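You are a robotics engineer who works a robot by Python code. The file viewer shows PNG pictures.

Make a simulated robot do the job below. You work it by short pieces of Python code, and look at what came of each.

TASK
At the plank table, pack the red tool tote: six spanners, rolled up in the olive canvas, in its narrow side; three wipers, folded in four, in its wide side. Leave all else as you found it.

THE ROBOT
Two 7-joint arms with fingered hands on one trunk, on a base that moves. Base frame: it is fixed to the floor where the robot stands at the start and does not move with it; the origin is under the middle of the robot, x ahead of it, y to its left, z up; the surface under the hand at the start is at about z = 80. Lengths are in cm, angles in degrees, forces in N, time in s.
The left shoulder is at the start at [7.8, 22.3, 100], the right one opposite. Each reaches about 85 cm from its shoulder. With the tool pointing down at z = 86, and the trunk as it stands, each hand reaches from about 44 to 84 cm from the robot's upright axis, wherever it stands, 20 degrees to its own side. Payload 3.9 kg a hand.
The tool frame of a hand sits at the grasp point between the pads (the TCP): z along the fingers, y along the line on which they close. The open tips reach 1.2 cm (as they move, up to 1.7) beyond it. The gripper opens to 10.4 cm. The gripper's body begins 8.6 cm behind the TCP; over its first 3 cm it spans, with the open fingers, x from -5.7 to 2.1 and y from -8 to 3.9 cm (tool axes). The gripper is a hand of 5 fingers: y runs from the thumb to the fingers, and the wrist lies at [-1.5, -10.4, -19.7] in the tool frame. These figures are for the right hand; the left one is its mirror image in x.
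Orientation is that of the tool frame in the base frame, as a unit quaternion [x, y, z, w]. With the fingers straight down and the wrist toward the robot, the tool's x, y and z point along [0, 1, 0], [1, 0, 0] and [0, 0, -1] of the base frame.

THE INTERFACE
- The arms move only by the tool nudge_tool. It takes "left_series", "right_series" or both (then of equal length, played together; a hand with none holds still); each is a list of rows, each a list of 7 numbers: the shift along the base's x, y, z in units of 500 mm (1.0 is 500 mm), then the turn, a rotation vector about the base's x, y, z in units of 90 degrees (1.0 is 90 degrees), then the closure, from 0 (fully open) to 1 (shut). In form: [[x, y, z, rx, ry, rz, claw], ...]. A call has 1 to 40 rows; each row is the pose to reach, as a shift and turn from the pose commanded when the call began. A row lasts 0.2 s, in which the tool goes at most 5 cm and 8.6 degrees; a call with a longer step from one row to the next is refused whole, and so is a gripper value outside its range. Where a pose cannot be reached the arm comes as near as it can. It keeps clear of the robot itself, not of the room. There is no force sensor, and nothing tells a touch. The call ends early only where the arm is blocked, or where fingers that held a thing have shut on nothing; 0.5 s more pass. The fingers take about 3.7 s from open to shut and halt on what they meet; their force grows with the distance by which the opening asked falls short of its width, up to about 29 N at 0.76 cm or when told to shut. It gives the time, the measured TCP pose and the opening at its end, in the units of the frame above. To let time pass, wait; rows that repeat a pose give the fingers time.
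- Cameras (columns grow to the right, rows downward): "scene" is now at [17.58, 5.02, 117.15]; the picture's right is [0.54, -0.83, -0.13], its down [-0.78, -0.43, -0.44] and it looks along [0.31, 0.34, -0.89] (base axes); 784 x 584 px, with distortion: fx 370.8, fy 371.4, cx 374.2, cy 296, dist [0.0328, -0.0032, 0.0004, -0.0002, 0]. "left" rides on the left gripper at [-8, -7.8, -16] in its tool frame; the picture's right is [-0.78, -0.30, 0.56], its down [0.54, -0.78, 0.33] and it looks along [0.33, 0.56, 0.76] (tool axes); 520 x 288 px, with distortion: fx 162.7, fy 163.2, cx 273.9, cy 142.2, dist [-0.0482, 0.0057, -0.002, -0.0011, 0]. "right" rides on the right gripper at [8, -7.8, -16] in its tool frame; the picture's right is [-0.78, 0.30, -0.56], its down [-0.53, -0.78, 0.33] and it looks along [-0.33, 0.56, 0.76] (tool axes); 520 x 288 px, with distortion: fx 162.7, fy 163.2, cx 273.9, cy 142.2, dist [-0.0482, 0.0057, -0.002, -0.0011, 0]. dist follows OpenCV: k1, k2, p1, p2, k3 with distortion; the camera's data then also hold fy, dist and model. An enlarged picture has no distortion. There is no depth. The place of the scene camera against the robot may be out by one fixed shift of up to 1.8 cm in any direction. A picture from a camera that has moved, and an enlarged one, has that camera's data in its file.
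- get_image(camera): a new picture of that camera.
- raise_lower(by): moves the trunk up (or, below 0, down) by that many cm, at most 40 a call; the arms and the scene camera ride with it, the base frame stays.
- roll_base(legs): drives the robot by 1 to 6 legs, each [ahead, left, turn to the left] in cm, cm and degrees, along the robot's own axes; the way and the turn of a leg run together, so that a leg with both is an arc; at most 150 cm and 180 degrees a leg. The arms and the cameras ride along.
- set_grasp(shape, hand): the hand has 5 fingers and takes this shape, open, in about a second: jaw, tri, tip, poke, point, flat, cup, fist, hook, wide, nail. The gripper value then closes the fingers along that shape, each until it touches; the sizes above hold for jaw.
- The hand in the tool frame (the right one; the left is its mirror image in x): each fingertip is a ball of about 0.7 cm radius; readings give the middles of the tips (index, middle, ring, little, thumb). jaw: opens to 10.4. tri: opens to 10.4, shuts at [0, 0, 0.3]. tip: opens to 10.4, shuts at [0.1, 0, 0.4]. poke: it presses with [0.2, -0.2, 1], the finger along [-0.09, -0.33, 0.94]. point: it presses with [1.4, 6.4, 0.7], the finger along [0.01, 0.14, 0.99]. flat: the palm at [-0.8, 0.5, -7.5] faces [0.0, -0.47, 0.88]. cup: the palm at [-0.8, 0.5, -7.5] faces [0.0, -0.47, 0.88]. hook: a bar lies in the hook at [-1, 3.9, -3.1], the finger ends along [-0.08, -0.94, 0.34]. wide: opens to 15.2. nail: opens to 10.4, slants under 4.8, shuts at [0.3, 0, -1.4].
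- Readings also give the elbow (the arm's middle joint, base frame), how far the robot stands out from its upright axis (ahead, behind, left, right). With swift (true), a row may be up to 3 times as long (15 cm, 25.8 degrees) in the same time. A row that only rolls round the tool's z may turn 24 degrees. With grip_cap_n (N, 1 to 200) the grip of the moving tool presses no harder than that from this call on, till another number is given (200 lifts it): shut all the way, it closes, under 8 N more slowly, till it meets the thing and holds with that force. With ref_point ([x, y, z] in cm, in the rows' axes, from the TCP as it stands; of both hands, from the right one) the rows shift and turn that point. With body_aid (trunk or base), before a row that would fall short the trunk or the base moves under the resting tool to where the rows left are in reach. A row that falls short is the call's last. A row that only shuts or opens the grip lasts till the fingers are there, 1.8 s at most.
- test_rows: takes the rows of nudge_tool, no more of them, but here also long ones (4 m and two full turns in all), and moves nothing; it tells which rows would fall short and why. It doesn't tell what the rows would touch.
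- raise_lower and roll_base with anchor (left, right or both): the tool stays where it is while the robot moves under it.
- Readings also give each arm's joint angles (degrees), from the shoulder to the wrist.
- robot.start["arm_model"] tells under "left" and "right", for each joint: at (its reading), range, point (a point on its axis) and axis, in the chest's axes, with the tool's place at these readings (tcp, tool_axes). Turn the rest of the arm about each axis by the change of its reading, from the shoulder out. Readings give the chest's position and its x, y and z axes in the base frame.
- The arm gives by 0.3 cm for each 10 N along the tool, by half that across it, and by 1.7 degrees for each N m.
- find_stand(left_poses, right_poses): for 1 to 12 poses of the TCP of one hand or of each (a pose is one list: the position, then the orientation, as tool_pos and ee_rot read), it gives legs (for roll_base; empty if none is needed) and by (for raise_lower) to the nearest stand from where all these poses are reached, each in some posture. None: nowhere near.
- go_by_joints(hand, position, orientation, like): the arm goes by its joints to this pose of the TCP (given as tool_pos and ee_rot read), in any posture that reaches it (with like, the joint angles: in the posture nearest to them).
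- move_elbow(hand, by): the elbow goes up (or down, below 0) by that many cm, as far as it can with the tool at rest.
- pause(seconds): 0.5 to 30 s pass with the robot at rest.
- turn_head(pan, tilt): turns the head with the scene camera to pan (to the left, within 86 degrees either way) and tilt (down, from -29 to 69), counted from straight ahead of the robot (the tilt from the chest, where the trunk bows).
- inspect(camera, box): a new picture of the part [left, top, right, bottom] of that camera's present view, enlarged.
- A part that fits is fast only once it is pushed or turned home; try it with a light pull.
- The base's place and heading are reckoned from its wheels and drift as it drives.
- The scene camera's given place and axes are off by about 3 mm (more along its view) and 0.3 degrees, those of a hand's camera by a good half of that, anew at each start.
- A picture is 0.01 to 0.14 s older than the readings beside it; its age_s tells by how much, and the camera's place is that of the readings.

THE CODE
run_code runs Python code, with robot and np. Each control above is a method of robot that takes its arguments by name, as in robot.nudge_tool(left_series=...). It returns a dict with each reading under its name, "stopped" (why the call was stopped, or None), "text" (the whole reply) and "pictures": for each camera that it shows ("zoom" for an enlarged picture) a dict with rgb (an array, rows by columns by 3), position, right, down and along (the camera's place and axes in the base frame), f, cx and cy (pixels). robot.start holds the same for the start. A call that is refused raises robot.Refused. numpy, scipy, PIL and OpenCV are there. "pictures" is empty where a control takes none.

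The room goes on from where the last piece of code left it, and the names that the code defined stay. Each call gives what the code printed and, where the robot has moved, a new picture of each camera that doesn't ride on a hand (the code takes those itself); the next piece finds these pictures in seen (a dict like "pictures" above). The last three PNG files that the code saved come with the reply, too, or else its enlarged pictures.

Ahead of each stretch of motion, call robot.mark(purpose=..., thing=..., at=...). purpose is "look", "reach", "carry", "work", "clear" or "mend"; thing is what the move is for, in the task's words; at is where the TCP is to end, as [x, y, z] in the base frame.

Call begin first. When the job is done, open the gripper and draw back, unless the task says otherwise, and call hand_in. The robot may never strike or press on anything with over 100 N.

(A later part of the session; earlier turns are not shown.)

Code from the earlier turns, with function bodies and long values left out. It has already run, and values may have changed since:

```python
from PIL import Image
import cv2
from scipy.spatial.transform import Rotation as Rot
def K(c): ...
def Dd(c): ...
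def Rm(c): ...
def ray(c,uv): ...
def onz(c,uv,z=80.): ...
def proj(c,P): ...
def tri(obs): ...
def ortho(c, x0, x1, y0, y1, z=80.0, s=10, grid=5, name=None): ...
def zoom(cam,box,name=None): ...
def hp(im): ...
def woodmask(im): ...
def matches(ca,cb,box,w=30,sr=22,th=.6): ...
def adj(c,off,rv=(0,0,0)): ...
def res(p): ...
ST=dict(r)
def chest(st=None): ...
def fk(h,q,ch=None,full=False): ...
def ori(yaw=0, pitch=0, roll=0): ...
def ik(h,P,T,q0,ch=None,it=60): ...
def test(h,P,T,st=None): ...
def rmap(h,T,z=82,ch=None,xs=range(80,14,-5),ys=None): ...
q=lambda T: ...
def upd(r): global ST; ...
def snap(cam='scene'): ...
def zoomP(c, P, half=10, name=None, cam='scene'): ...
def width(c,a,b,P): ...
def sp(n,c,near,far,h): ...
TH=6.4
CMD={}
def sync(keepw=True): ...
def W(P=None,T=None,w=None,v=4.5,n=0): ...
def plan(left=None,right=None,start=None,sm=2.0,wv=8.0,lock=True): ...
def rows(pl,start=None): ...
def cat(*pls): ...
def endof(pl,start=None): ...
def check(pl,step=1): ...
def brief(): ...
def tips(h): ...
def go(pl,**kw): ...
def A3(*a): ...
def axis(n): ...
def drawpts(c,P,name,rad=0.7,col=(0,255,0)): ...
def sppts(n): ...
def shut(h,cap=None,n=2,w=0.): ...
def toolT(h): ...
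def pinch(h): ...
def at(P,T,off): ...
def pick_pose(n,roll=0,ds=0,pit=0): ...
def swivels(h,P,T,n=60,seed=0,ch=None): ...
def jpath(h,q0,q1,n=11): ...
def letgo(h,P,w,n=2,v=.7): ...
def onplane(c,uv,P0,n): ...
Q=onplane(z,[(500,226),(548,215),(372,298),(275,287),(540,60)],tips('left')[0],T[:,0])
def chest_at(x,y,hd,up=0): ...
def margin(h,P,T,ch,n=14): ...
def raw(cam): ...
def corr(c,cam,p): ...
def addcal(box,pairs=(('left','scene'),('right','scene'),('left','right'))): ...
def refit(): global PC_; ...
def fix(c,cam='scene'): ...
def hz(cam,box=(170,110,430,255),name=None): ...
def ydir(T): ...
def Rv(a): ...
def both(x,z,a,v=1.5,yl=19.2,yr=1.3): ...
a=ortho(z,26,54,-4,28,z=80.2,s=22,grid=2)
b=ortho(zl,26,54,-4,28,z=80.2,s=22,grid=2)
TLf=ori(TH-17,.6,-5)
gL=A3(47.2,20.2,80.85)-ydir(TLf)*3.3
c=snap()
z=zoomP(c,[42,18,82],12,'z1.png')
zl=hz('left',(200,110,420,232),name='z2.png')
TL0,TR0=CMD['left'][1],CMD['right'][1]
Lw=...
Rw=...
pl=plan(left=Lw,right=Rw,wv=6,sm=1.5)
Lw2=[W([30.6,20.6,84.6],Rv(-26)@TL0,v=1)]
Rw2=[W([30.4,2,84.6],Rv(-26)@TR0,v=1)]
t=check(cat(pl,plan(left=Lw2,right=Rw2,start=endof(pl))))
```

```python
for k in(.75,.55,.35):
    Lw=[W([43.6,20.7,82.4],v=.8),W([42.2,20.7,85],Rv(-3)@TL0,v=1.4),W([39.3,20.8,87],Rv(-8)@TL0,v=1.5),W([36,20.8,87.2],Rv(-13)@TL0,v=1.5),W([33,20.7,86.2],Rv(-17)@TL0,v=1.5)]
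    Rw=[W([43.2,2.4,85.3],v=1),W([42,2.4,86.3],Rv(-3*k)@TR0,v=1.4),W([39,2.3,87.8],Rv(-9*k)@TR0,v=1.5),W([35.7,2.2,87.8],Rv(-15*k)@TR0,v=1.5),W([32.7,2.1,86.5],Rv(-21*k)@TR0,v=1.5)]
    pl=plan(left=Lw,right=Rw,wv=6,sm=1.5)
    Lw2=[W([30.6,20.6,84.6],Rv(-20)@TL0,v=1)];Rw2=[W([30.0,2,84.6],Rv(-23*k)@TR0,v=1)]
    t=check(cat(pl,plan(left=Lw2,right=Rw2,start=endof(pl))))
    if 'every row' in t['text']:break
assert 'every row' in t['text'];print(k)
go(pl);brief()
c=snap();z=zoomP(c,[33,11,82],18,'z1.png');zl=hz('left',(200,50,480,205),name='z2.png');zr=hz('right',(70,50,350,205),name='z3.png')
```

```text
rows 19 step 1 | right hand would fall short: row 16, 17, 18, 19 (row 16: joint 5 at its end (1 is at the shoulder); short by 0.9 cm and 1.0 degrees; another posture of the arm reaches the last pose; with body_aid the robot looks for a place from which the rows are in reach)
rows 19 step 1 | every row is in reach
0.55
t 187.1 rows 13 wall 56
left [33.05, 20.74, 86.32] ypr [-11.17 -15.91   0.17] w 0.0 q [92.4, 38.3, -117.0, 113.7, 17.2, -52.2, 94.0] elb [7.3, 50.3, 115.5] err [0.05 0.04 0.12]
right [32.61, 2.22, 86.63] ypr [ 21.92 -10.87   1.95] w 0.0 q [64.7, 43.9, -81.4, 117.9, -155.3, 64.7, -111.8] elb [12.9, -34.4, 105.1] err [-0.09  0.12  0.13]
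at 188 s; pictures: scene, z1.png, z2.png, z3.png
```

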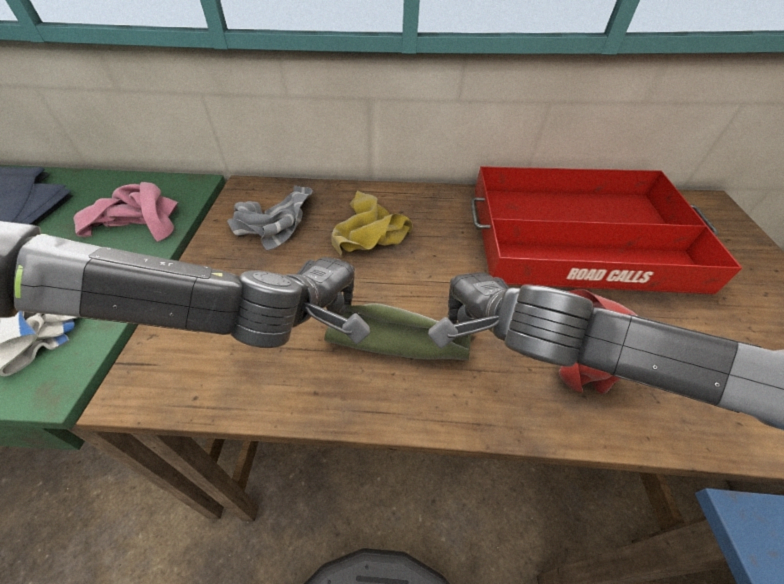

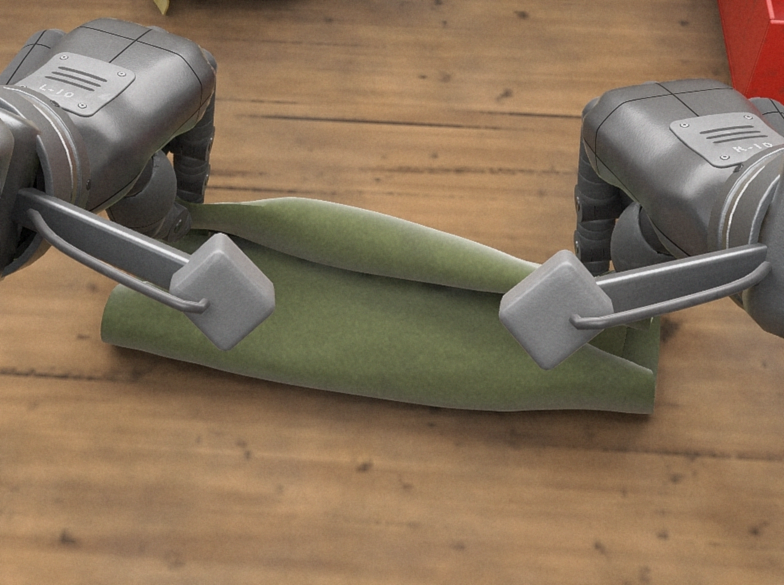

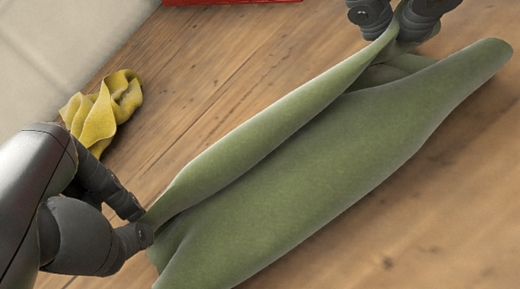

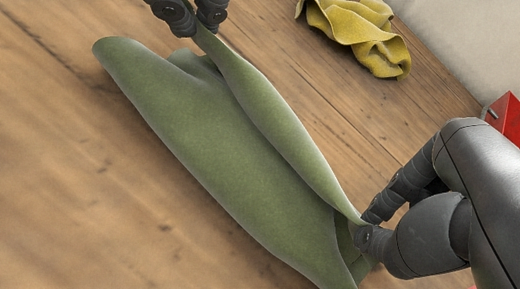

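```python
go(plan(left=Lw2,right=Rw2,sm=1.5));brief()
c=snap();z=zoomP(c,[32,11,82],18,'z1.png');zl=hz('left',(200,50,480,205),name='z2.png');zr=hz('right',(70,50,350,205),name='z3.png')
```

```text
t 191.3 rows 5 wall 63
left [30.62, 20.67, 84.7] ypr [-11.52 -18.64   0.99] w 0.0 q [87.3, 40.1, -116.7, 117.9, 7.4, -57.0, 97.4] elb [6.4, 51.1, 113.2] err [0.02 0.07 0.1 ]
right [29.89, 2.13, 84.7] ypr [ 21.95 -12.25   1.77] w 0.0 q [60.3, 44.8, -82.9, 121.9, -163.1, 66.0, -107.8] elb [11.7, -34.9, 103.6] err [-0.11  0.13  0.1 ]
at 191 s; pictures: scene, z1.png, z2.png, z3.png
```

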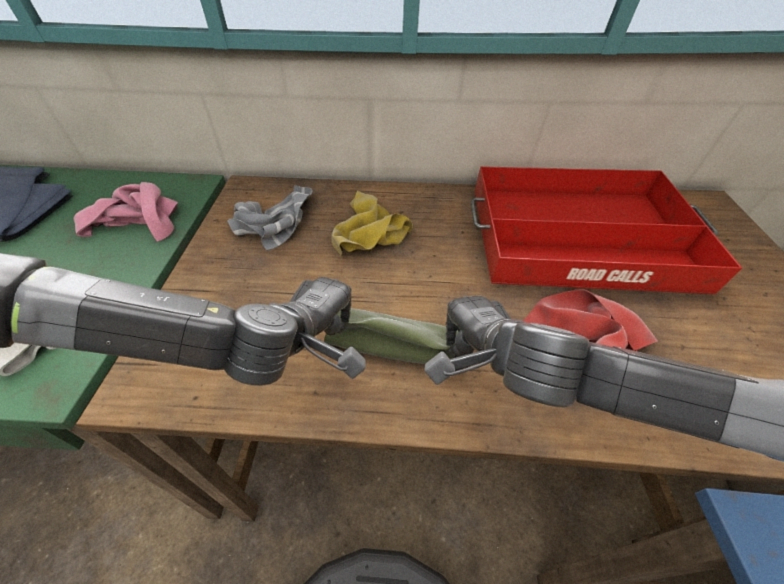

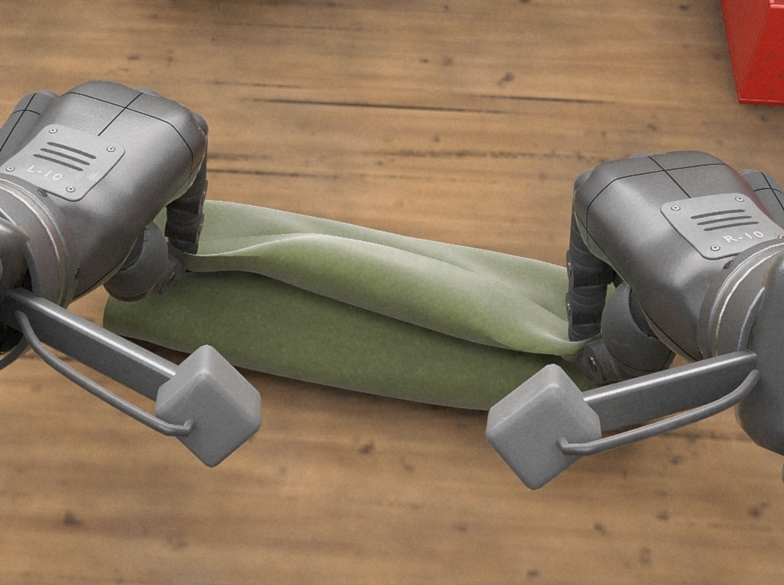

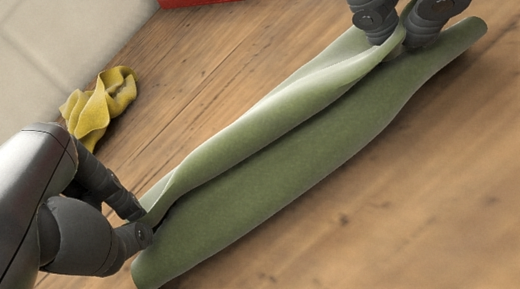

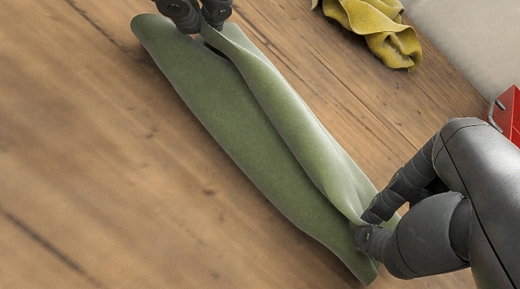

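```python
robot.mark(purpose='clear',thing='olive canvas',at=[27,26,91])
pL,pR=CMD['left'][0],CMD['right'][0]
pl=plan(left=[W(pL+[-.5,0,0.3],Rv(-16)@TL0,2.2,v=1),W(pL+[-3,0,.6],Rv(-8)@TL0,3,v=1.1),W([26,27,91],ori(TH-15),4,v=3)],right=[W(pR+[-.5,0,.3],Rv(-9)@TR0,2.2,v=1),W(pR+[-3,0,.6],Rv(-1)@TR0,3,v=1.1),W([28,-1,91],ori(TH+10,8),5,v=3)],sm=1.5);t=check(pl);assert 'every row' in t['text']
go(pl);brief()
c=snap();z=zoomP(c,[32,11,82],18,'z1.png');zl=hz('left',(200,30,520,207),name='z2.png');zr=hz('right',(70,70,350,225),name='z3.png')
```

```text
rows 12 step 1 | every row is in reach
t 194.2 rows 12 wall 28
left [26.04, 27.05, 91.08] ypr [-8.76 -0.26 -0.22] w 4.0 q [110.1, 49.4, -122.3, 123.9, 49.7, -52.2, 76.3] elb [1.9, 54.6, 122.2] err [0.04 0.05 0.08]
right [27.94, -0.82, 91.12] ypr [16.31  7.94  0.07] w 4.88 q [74.7, 43.4, -77.2, 120.6, -127.6, 84.3, -114.6] elb [14.7, -34.0, 109.0] err [-0.06  0.18  0.12]
at 194 s; pictures: scene, z1.png, z2.png, z3.png
```

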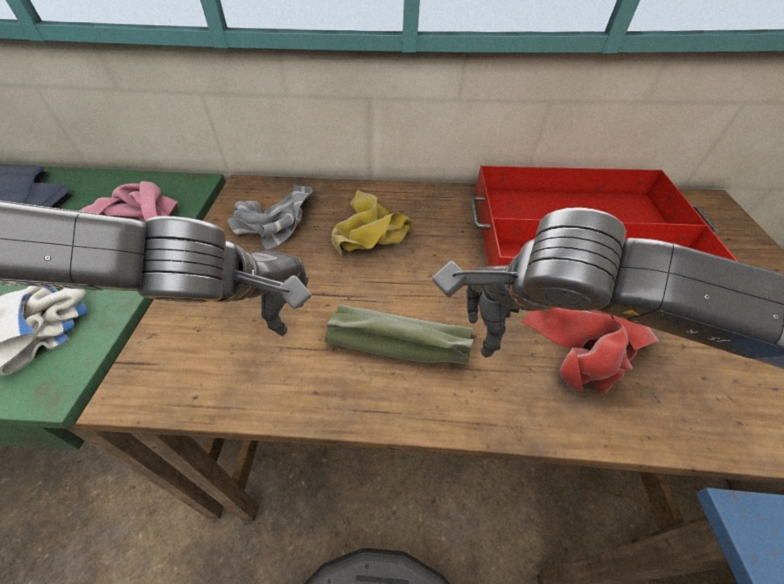

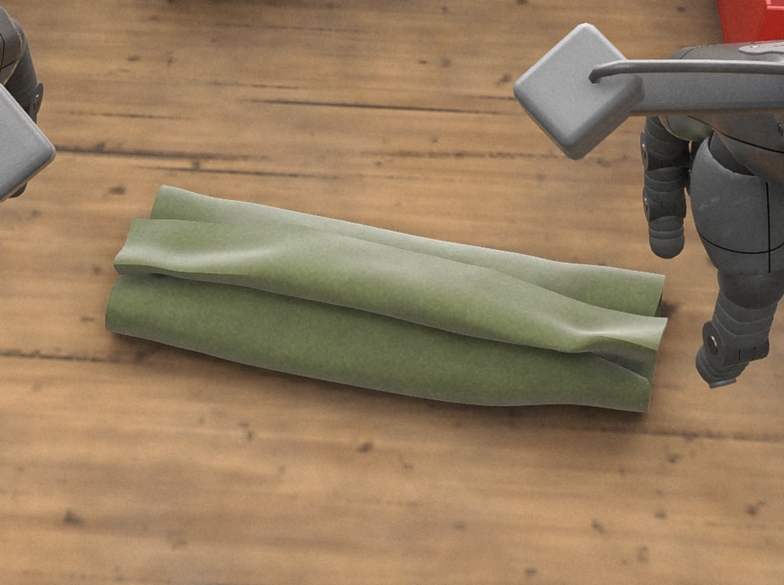

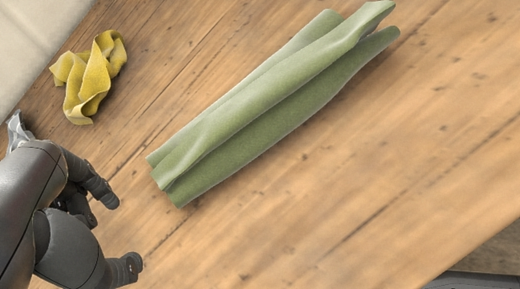

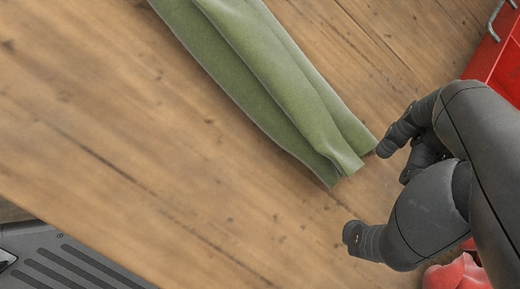

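```python
print('hem corner R',tri([(z,(668,318)),(zr,(364,163)),(zl,(395,4))]))
print('hem corner L',tri([(z,(133,219)),(zl,(152,173))]))
print('hem fold L',tri([(z,(115,265)),(zl,(162,190))]))
print('far fold R',tri([(z,(664,275)),(zr,(378,141))]),'L',tri([(z,(162,185)),(zl,(146,158))]))
print('near fold R',tri([(z,(649,411)),(zr,(330,189))]),'L',tri([(z,(106,328)),(zl,(177,208))]))
zl2=hz('left',(280,60,420,170),name='z2.png');zr2=hz('right',(130,40,300,185),name='z3.png');z2=zoomP(c,[32,11,83],9,'z1.png')
```

```text
hem corner R (array([30.45, -0.79, 84.83]), [0.3992107577721503, 0.7596484729092907, 1.150140660328532])
hem corner L (array([32.59, 23.34, 83.96]), [0.0329965676283311, 0.03299656762833691])
hem fold L (array([30.55, 23.72, 83.04]), [0.015628085991098186, 0.015628085991088655])
far fold R (array([36.21, -1.34, 81.03]), [0.011849456399556533, 0.01184945639955024]) L (array([36.14, 23.01, 82.27]), [0.07082855543571764, 0.07082855543572611])
near fold R (array([28.22, -0.77, 81.67]), [0.05581950769679818, 0.05581950769679723]) L (array([28.98, 23.99, 80.18]), [0.016517954817695545, 0.016517954817699253])
at 194 s; pictures: z2.png, z3.png, z1.png
```

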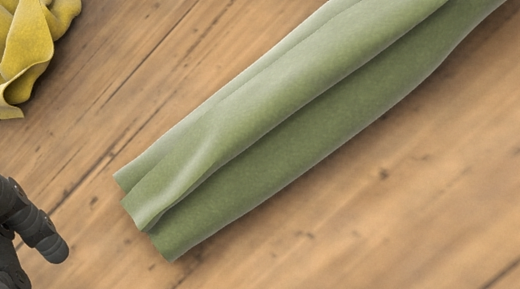

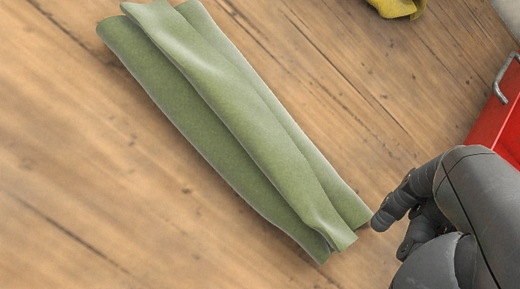

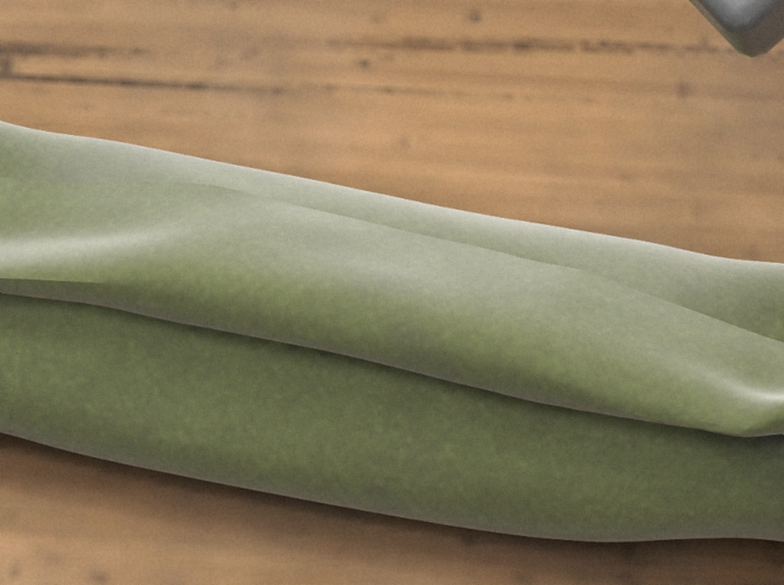

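```python
import matplotlib; matplotlib.use('Agg'); import matplotlib.pyplot as plt
def sweep(views,box,zs,s=12,win=9,s1=.8,s2=4):
    sc=[]
    for zz in zs:
        ims=[];ms=[]
        for v in views:
            o=ortho(v,*box,z=zz,s=s,grid=0);g=np.log(cv2.cvtColor(o,cv2.COLOR_RGB2GRAY).astype('f4')+5)
            m=cv2.erode((o.sum(2)>0).astype('u1'),np.ones((9,9),'u1'))>0
            h=cv2.GaussianBlur(g,(0,0),s1)-cv2.GaussianBlur(g,(0,0),s2);h=h/np.sqrt(cv2.GaussianBlur(h*h,(0,0),4)+1e-5);ims.append(h*m);ms.append(m)
        t=0;n=0
        for i in range(len(views)):
            for j in range(i):
                t=t+cv2.GaussianBlur(ims[i]*ims[j],(0,0),win);n=n+(ms[i]&ms[j])
        sc.append(t/np.maximum(n,1))
    sc=np.array(sc);return np.array(zs)[sc.argmax(0)],sc.max(0),sc
def showH(H,Q,box,name,th=.15,vmin=80,vmax=87):
    plt.figure(figsize=(9,8));plt.imshow(np.where(Q>th,H,np.nan),extent=(box[3],box[2],box[0],box[1]),cmap='turbo',vmin=vmin,vmax=vmax);plt.colorbar();plt.grid(alpha=.3);plt.tight_layout();plt.savefig(name,dpi=90);plt.close()
bx=(24,40,-4,26)
za=zoomP(c,[32,11,83],14);zl3=hz('left',(290,70,400,150));zr3=hz('right',(160,50,290,150))
H,Q,sc=sweep([za,zl3,zr3],bx,np.arange(80,86.5,.12),win=6);showH(H,Q,bx,'o0.png',th=.1)
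plt.figure(figsize=(12,8))
for k,y in enumerate((16,12,8)):
    j=int((26-y)*12);plt.subplot(3,1,k+1);plt.imshow(sc[::-1,::-1,j-15:j+15].mean(2),extent=(24,40,80,86.5));plt.title(str(y))
plt.tight_layout();plt.savefig('o1.png');plt.close()
```

```text
Traceback (most recent call last):
  File "code78", line 2, in <module>
    import matplotlib; matplotlib.use('Agg'); import matplotlib.pyplot as plt
    ^^^^^^^^^^^^^^^^^
ModuleNotFoundError: No module named 'matplotlib'
at 194 s; pictures: none, as the robot has not moved
```

```python
def sweep(views,box,zs,s=12,win=9,s1=.8,s2=4):
    sc=[]
    for zz in zs:
        ims=[];ms=[]
        for v in views:
            o=ortho(v,*box,z=zz,s=s,grid=0);g=np.log(cv2.cvtColor(o,cv2.COLOR_RGB2GRAY).astype('f4')+5)
            m=cv2.erode((o.sum(2)>0).astype('u1'),np.ones((9,9),'u1'))>0
            h=cv2.GaussianBlur(g,(0,0),s1)-cv2.GaussianBlur(g,(0,0),s2);h=h/np.sqrt(cv2.GaussianBlur(h*h,(0,0),4)+1e-5);ims.append(h*m);ms.append(m)
        t=0;n=0
        for i in range(len(views)):
            for j in range(i):
                t=t+cv2.GaussianBlur(ims[i]*ims[j],(0,0),win);n=n+(ms[i]&ms[j])
        sc.append(t/np.maximum(n,1))
    sc=np.array(sc);return np.array(zs)[sc.argmax(0)],sc.max(0),sc
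def showH(H,Q,box,name,th=.15,vmin=80,vmax=87,k=2,grid=2):
    im=cv2.applyColorMap(np.clip((H-vmin)/(vmax-vmin)*255,0,255).astype('u1'),cv2.COLORMAP_TURBO)[...,::-1].copy();im[Q<th]=60
    im=cv2.resize(im,None,fx=k,fy=k,interpolation=cv2.INTER_NEAREST);s=im.shape[0]/(box[1]-box[0])
    for x in range(int(box[0])+1,int(box[1]),grid):
        for y in range(int(box[2])+1,int(box[3]),grid):
            i,j=int((box[1]-x)*s),int((box[3]-y)*s)
            if Q[i//k,j//k]>th: cv2.putText(im,'%.1f'%(H[i//k,j//k]-80),(j-10,i+4),0,.36,(0,0,0),1,cv2.LINE_AA)
        cv2.putText(im,str(x),(0,int((box[1]-x)*s)+4),0,.4,(255,255,255),1,cv2.LINE_AA)
    for y in range(int(box[2])+1,int(box[3]),grid): cv2.putText(im,str(y),(int((box[3]-y)*s)-8,10),0,.4,(255,255,255),1,cv2.LINE_AA)
    Image.fromarray(im).save(name)
bx=(24,40,-4,26)
za=zoomP(c,[32,11,83],14);zl3=hz('left',(290,70,400,150));zr3=hz('right',(160,50,290,150))
H,Q,sc=sweep([za,zl3,zr3],bx,np.arange(80,86.5,.12),win=6);showH(H,Q,bx,'o0.png',th=.1,k=3,grid=1)
o=[cv2.resize(np.clip(sc[::-1,::-1,int((26-y)*12)-15:int((26-y)*12)+15].mean(2)*700+60,0,255).astype('u1'),(16*48,int(6.6*48))) for y in(16,12,8)]
Image.fromarray(np.vstack(o)).save('o1.png')
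```

```text
at 194 s; pictures: o0.png, o1.png
```

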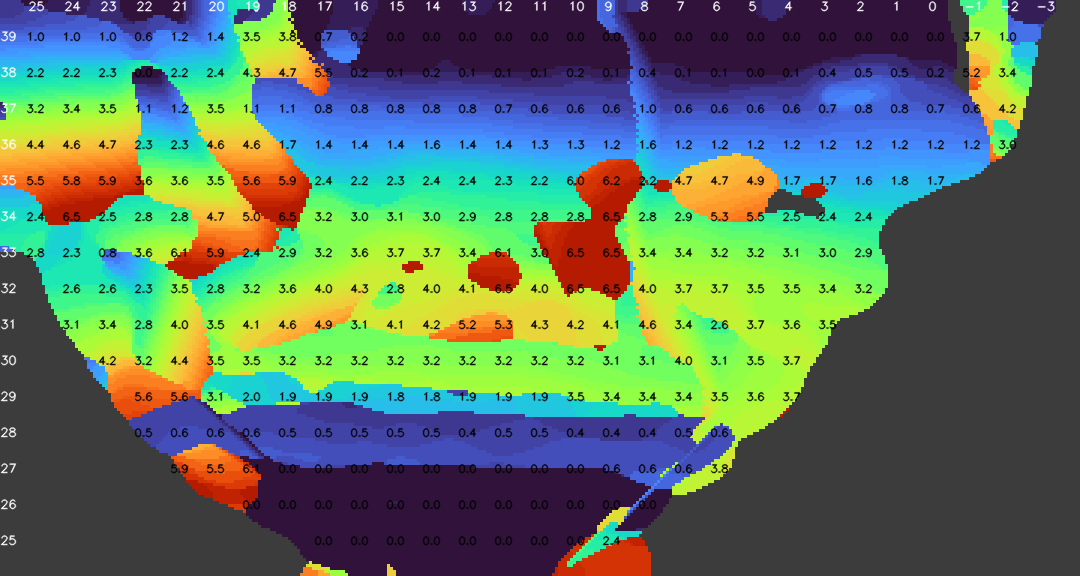

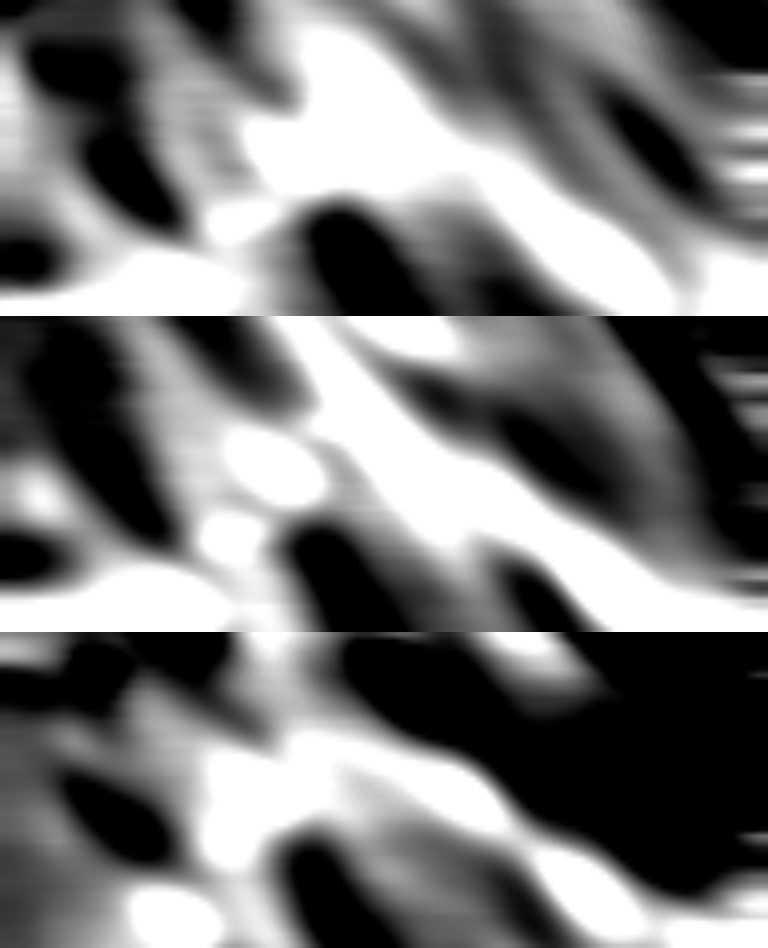

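```python
TRr=ori(-1,0)
def th2tcp(x,z,y=12.3): return A3(x,y,z)-TRr@A3(0,-5.92,0.2)
robot.mark(purpose='work',thing='olive canvas',at=list(th2tcp(26.3,83)))
pl=plan(left=[W([34,40,93],ori(-20),5)],right=[W(th2tcp(35.8,88.5),TRr,9)]);t=check(pl);assert 'every row' in t['text']
go(pl);upd(robot.set_grasp(shape='jaw',hand='right'));CMD['right'][2]=10.4
pl=plan(right=[W(th2tcp(36,83.5),v=2),W(th2tcp(33.6,83.7),v=1),W(th2tcp(31.5,83.95),v=1),W(th2tcp(28.3,83.9),v=1),W(th2tcp(26.0,83.0),v=1)],sm=1.5);t=check(pl);assert 'every row' in t['text']
go(pl);brief();print(tips('right'))
c=snap();z=zoomP(c,[32,11,82],18,'z1.png');zl=hz('left',(300,20,500,131),name='z2.png');zr=hz('right',(70,70,350,225),name='z3.png')
```

```text
rows 10 step 1 | every row is in reach
t 197.3 rows 10 wall 3
rows 15 step 1 | every row is in reach
t 201.6 rows 15 wall 19
left [33.99, 40.04, 93.07] ypr [-19.95  -0.16   0.03] w 4.88 q [110.9, 57.4, -121.6, 96.9, 89.1, -36.6, 14.2] elb [-1.9, 57.1, 121.5] err [-0.01  0.04  0.07]
right [31.81, 12.4, 83.36] ypr [-0.65 -0.08  0.08] w 10.12 q [69.3, 15.8, -86.5, 97.9, -149.7, 89.3, -90.7] elb [18.4, -19.3, 103.9] err [-0.11  0.2   0.16]
[[37.57 12.95 83.06]
 [37.7  11.27 82.95]
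 [37.67  9.54 83.34]
 [37.43  8.04 85.27]
 [25.79 12.49 83.15]]
at 202 s; pictures: scene, z1.png, z2.png, z3.png
```

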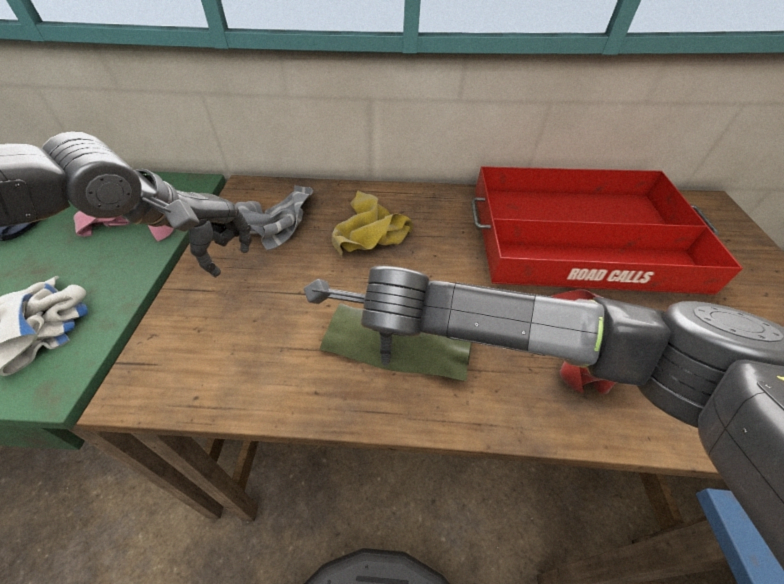

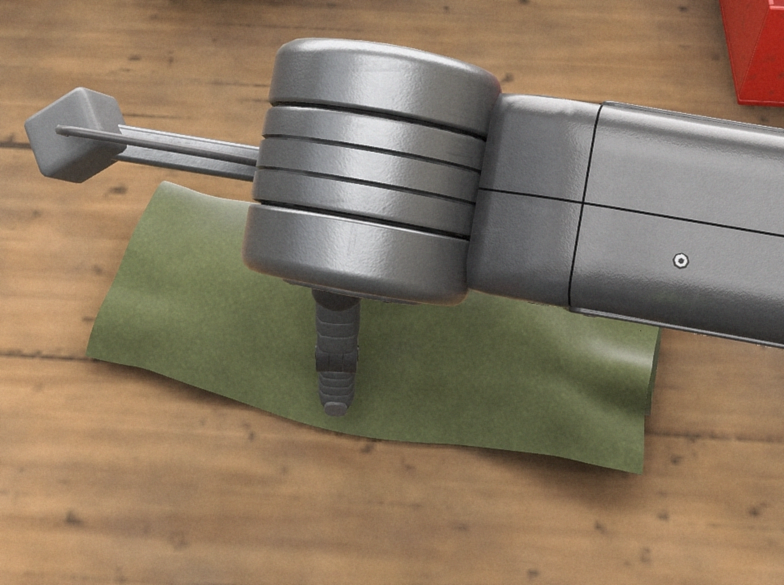

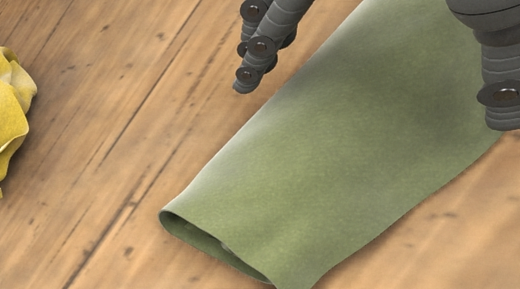

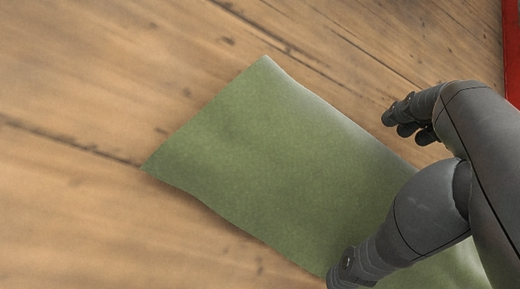

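```python
zl2=hz('left',(350,90,450,146),name='z2.png');zl3=hz('left',(330,30,520,180),name='z3.png')
print('free corner L',tri([(z,(87,357)),(zr,(140,169))]),'far L',tri([(z,(163,182)),(zr,(265,55))]))
print('edge mid',onz(z,[(380,441),(643,474)],81))
```

```text
free corner L (array([27.08, 24.39, 80.48]), [0.0012339083997623974, 0.0012339083997621105]) far L (array([35.93, 22.88, 82.93]), [0.04813852739030582, 0.048138527390286234])
edge mid [[25.   10.62 81.  ]
 [25.52 -0.54 81.  ]]
at 202 s; pictures: z2.png, z3.png
```

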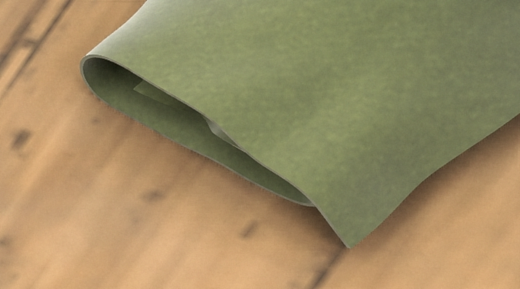

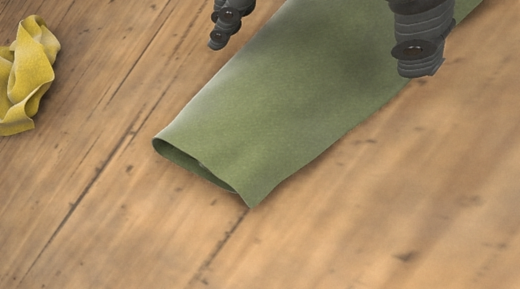

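```python
g=A3(31.9,12.0,81.2)
robot.mark(purpose='reach',thing='roll of spanners in the olive canvas',at=list(g))
pl=plan(right=[W(g+[0,0,.5],w=9.0,v=.8),W(g,w=7.5,v=.8),W(w=3)],sm=1);t=check(pl);assert 'every row' in t['text']
go(pl,grip_cap_n=16);brief();print(tips('right'))
c=snap();z=zoomP(c,[32,11,82],18,'z1.png');zl=hz('left',(330,20,520,160),name='z2.png');zr=hz('right',(70,50,370,217),name='z3.png')
```

```text
rows 15 step 1 | every row is in reach
t 205.5 rows 15 wall 32
left [33.98, 40.04, 93.09] ypr [-19.95  -0.16   0.03] w 4.88 q [110.9, 57.4, -121.6, 96.9, 89.1, -36.6, 14.2] elb [-1.9, 57.1, 121.5] err [-0.02  0.04  0.09]
right [31.77, 12.28, 81.41] ypr [-0.65  0.16 -0.  ] w 4.65 q [67.9, 15.8, -87.9, 96.5, -151.2, 87.2, -90.2] elb [18.1, -19.4, 103.1] err [-0.13  0.28  0.21]
[[35.22 12.8  81.  ]
 [35.07 11.15 81.01]
 [34.92  9.55 81.47]
 [34.62  8.02 82.6 ]
 [29.02 12.39 81.11]]
at 206 s; pictures: scene, z1.png, z2.png, z3.png
```

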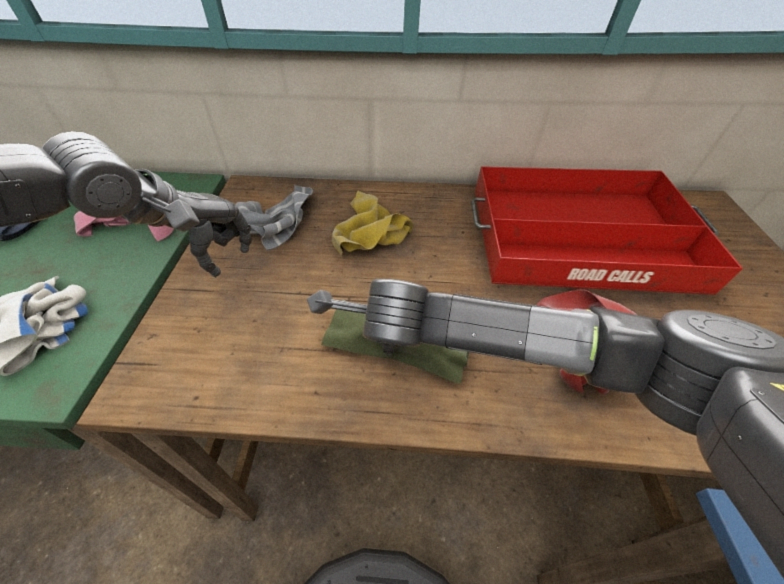

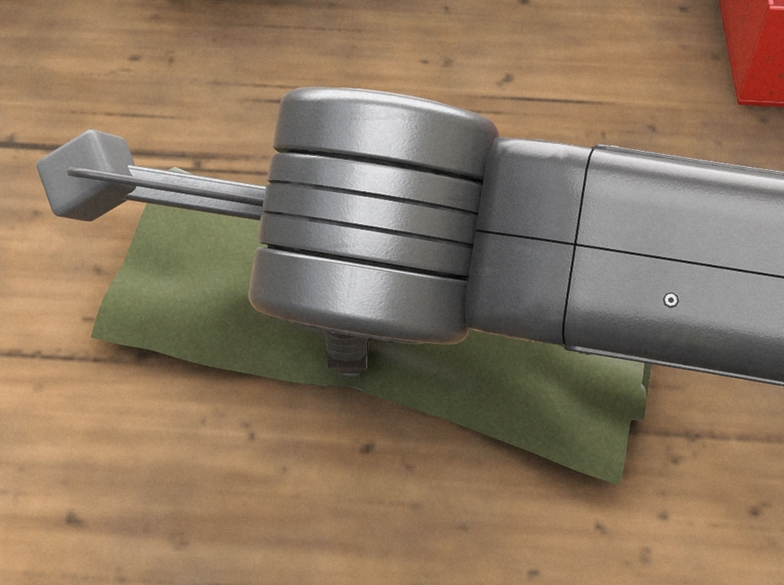

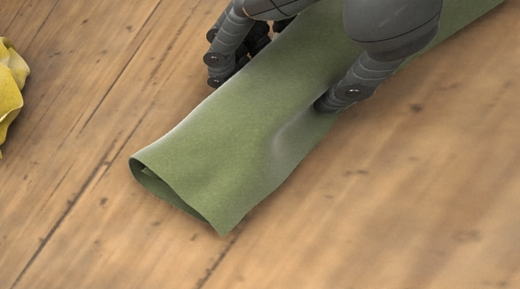

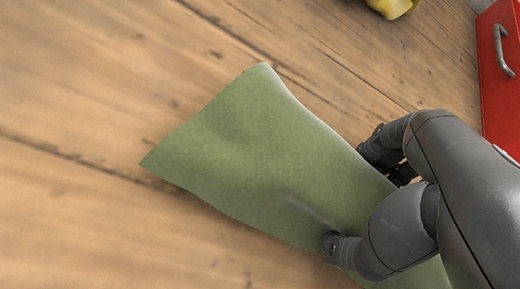

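```python
robot.mark(purpose='carry',thing='roll of spanners in the olive canvas',at=[57,-22,82])
go(plan(right=[W(g+[0,0,1],w=2.4,v=.5),W(g+[0,0,4],v=1)],sm=1.5));brief();print(tips('right'))
c=snap();z=zoomP(c,[32,11,84],18,'z1.png');zl=hz('left',(330,10,520,150),name='z2.png');zr=hz('right',(70,50,370,217),name='z3.png')
```

```text
t 207.3 rows 7 wall 19
left [34.01, 40.06, 93.08] ypr [-19.95  -0.09  -0.07] w 4.88 q [110.9, 57.5, -121.6, 97.0, 89.0, -36.6, 14.3] elb [-1.9, 57.1, 121.5] err [0.01 0.06 0.08]
right [31.79, 12.25, 85.35] ypr [-0.65  0.    0.16] w 3.46 q [70.6, 16.2, -84.8, 99.7, -148.1, 91.5, -91.5] elb [18.7, -19.5, 104.7] err [-0.11  0.25  0.15]
[[34.54 12.72 84.94]
 [34.49 11.11 84.95]
 [34.46  9.49 85.36]
 [34.02  8.05 86.45]
 [29.71 12.37 85.19]]
at 208 s; pictures: scene, z1.png, z2.png, z3.png
```

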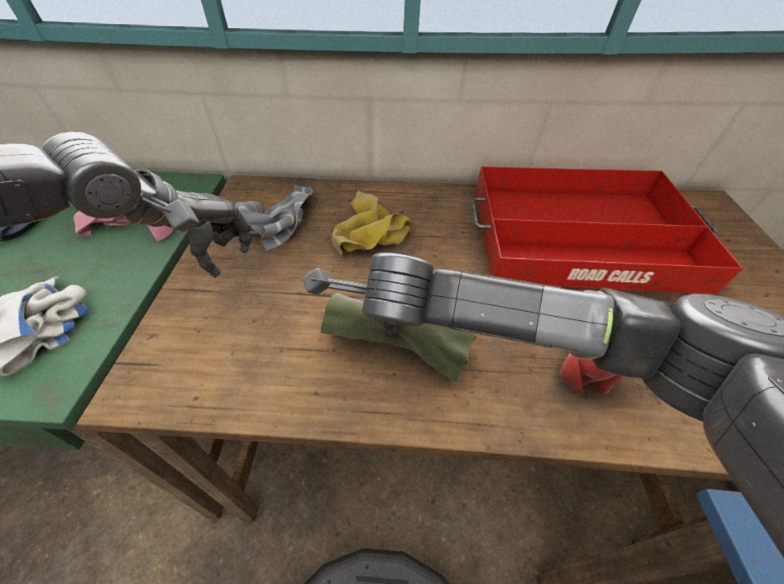

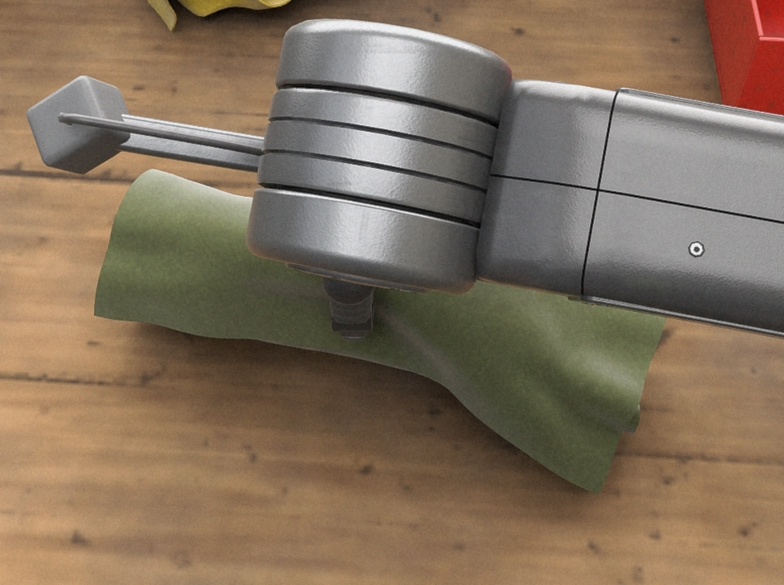

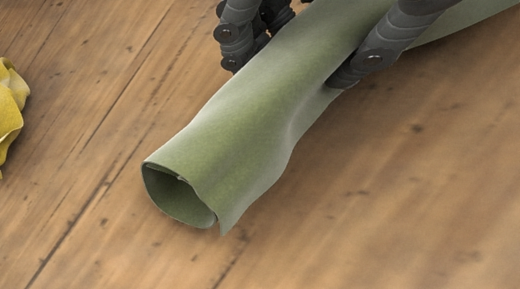

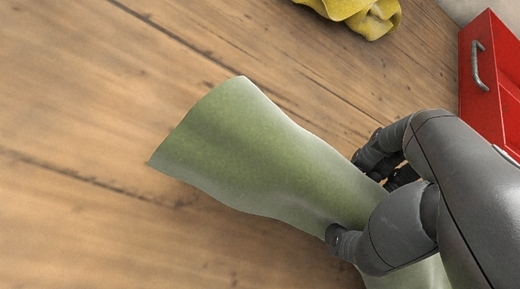

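```python
print('free corner L',tri([(z,(95,315)),(zr,(147,163)),(zl,(222,235))]))
print('far L',tri([(z,(152,170)),(zr,(243,75)),(zl,(143,163))]))
zl2=hz('left',(380,0,520,110),name='z2.png');zr2=hz('right',(200,150,440,288),name='z3.png');z2=zoomP(c,[30,2,82],9,'z1.png')
```

```text
free corner L (array([28.48, 24.3 , 83.81]), [0.020619557797748673, 0.038433712336431086, 0.027375630594358633])
far L (array([34.92, 23.02, 86.89]), [0.029989026542224476, 0.10610389480492478, 0.07822044661957256])
at 208 s; pictures: z2.png, z3.png, z1.png
```

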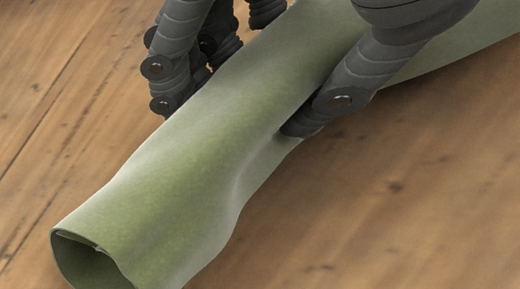

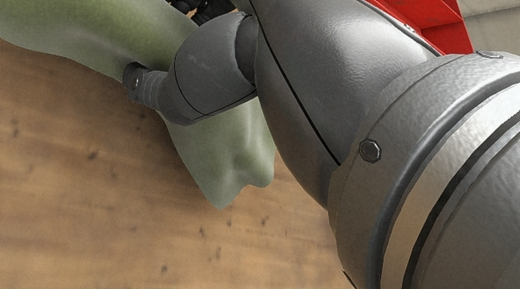

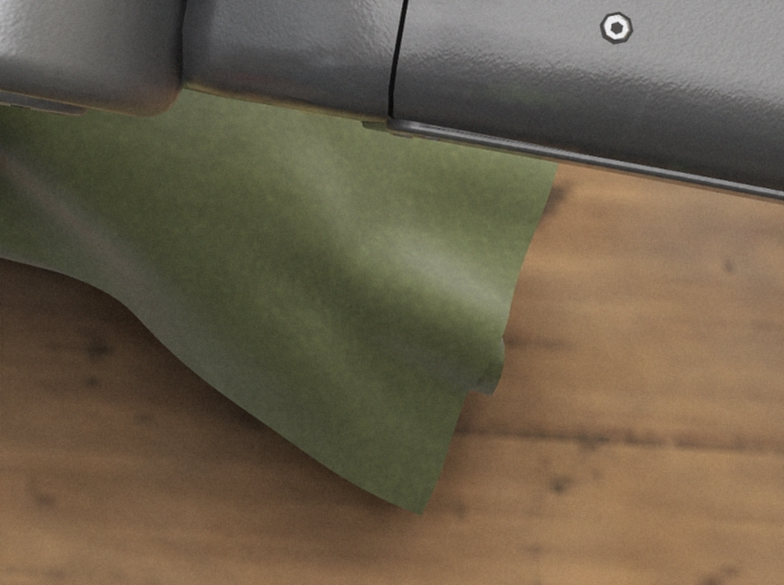

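```python
print('free corner R',tri([(z2,(421,515)),(zr2,(221,210))]),'fold R',tri([(z2,(492,394)),(zr2,(263,187))]))
print(tri([(z2,(465,398)),(zr2,(243,187))]))
print('tote',onz(c,[(492,281),(719,291)]),onz(c,[(500,258),(742,267),(662,171),(481,166),(492,219),(703,223)],87))
```

```text
free corner R (array([24.8 ,  1.12, 81.75]), [0.0768027334461549, 0.0768027334461591]) fold R (array([26.76,  0.03, 84.15]), [0.23359529025810896, 0.2335952902580994])
(array([26.7 ,  0.63, 83.26]), [0.15097318373947996, 0.15097318373947416])
tote [[ 49.84  -5.1   80.  ]
 [ 55.06 -47.58  80.  ]] [[ 49.06  -4.94  87.  ]
 [ 54.26 -46.55  87.  ]
 [ 86.37 -42.72  87.  ]
 [ 81.87  -1.28  87.  ]
 [ 60.88  -3.65  87.  ]
 [ 66.73 -44.66  87.  ]]
at 208 s; pictures: none, as the robot has not moved
```

```python
lf=snap('left');T=toolT('right');P0=np.array(ST['right_tool_pos'])
zz=hz('left',(380,0,520,80))
im=cv2.resize(np.ascontiguousarray(zz['rgb']),None,fx=2,fy=2,interpolation=cv2.INTER_CUBIC)
for y in range(-8,9,2):
    for h in range(0,9,2):
        uv=proj(zz,P0+T@A3(0.3,y,-h))*2;cv2.circle(im,(int(uv[0]),int(uv[1])),3,(255,255,0) if y else (255,0,0),-1)
Image.fromarray(im).save('z1.png')
zt=zoomP(c,[57,-25,84],27,'z2.png')
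```

```text
at 208 s; pictures: z1.png, z2.png
```

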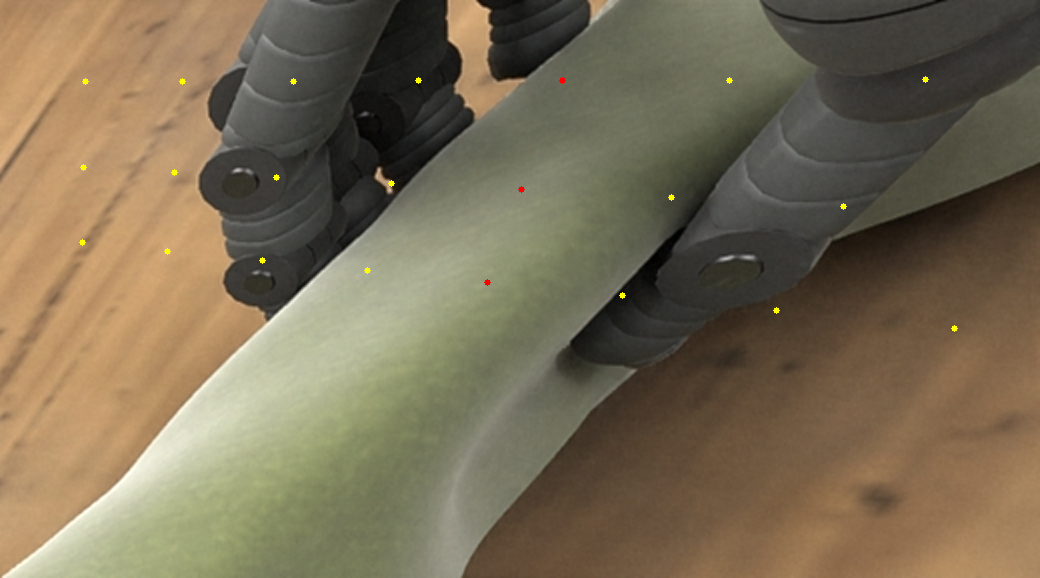

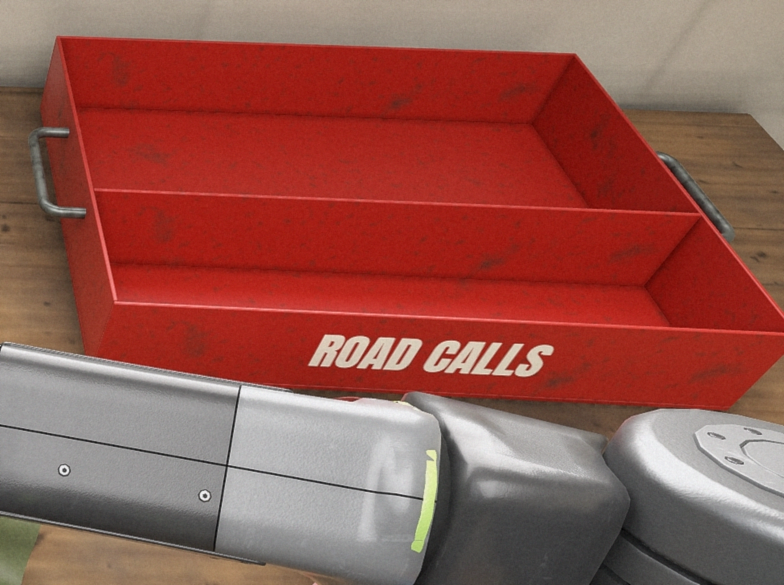

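```python
def Ry(a): return Rot.from_euler('y',a,degrees=True).as_matrix()
for P in([30,12,84],[36,8,84],[38,0,84]):
  for a in(-25,-40,-50):
    T=Ry(a)@ori(0)
    ok=[(q_.round().tolist(),e.round().tolist()) for q_,e in swivels('right',P,T,n=40) if q_[5]>0 and q_[4]<0 and q_[1]<90 and e[2]>92]
    ok.sort(key=lambda a:-a[0][4])
    print(P,a,test('right',P,T)['text'].split('\n')[0][:110],ok[:1])
```

```text
[30, 12, 84] -25 every row is in reach [([105.0, -8.0, -141.0, 108.0, -145.0, 83.0, -32.0], [19.0, -6.0, 122.0])]
[30, 12, 84] -40 every row is in reach [([93.0, -7.0, -140.0, 105.0, -160.0, 103.0, -34.0], [20.0, -7.0, 115.0])]
[30, 12, 84] -50 every row is in reach []
[36, 8, 84] -25 every row is in reach [([105.0, 0.0, -144.0, 104.0, -151.0, 75.0, -36.0], [20.0, -11.0, 122.0])]
[36, 8, 84] -40 every row is in reach []
[36, 8, 84] -50 right hand would fall short: row 1 (row 1: joint 3, 5 at its end (1 is at the shoulder); short by 0.7 cm and 5 []
[38, 0, 84] -25 every row is in reach []
[38, 0, 84] -40 right hand would fall short: row 1 (row 1: joint 3, 5 at its end (1 is at the shoulder); short by 2.7 cm and 8 []
[38, 0, 84] -50 right hand would fall short: row 1 (row 1: joint 3, 5 at its end (1 is at the shoulder); short by 4.0 cm and 1 []
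at 208 s; pictures: scene
```

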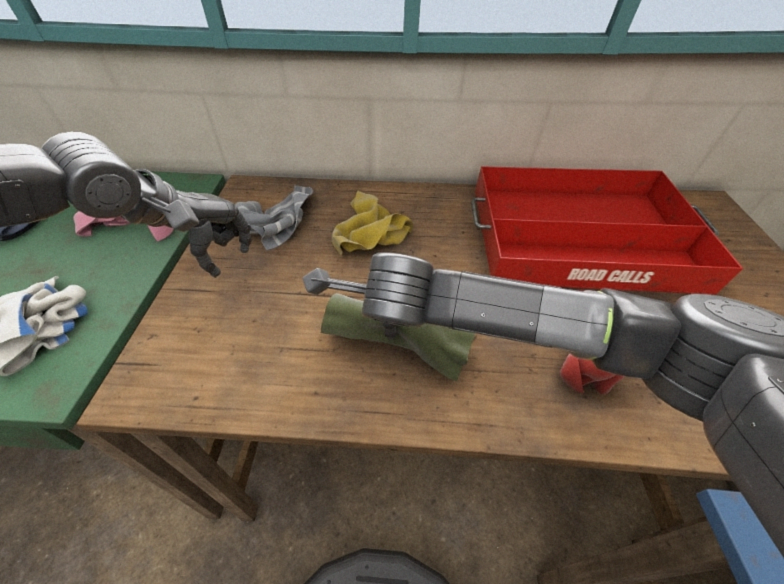

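```python
Tq=Ry(-46)@ori(2)
robot.mark(purpose='work',thing='roll of spanners in the olive canvas',at=[30,12,83.2])
pl=plan(right=[W([33,12,86.5],Ry(-40)@ori(2),v=1.5),W([31.3,12,84.3],Tq,v=1),W([30,12,83.2],v=.7)],wv=5,sm=2)
th=pl['right'][-1][0]
pl2=plan(right=[W(th+Tq[:,1]*1.5,w=6.5,v=.5),W(th+Tq[:,1]*1.5+[-3,0,.5],v=1)],start=endof(pl))
t=check(cat(pl,pl2));assert 'every row' in t['text']
go(pl);brief();print(tips('right'))
c=snap();z=zoomP(c,[31,11,83],18,'z1.png');zl=hz('left',(330,20,520,160),name='z2.png');zr=hz('right',(70,50,370,217),name='z3.png')
```

```text
rows 29 step 1 | every row is in reach
t 211.2 rows 16 wall 36
left [33.99, 40.04, 93.07] ypr [-19.95  -0.09  -0.07] w 4.88 q [112.0, 56.9, -123.3, 96.9, 89.6, -35.8, 14.4] elb [-1.8, 56.9, 121.9] err [-0.01  0.04  0.07]
right [29.89, 12.18, 83.32] ypr [  2.99 -45.99  -2.06] w 3.25 q [89.8, -10.0, -143.7, 102.8, -164.2, 108.1, -32.6] elb [19.2, -5.3, 113.4] err [-0.11  0.18  0.12]
[[31.9  12.85 84.85]
 [31.97 11.13 84.8 ]
 [31.75  9.43 85.23]
 [30.75  8.08 85.82]
 [28.49 12.19 81.42]]
at 211 s; pictures: scene, z1.png, z2.png, z3.png
```

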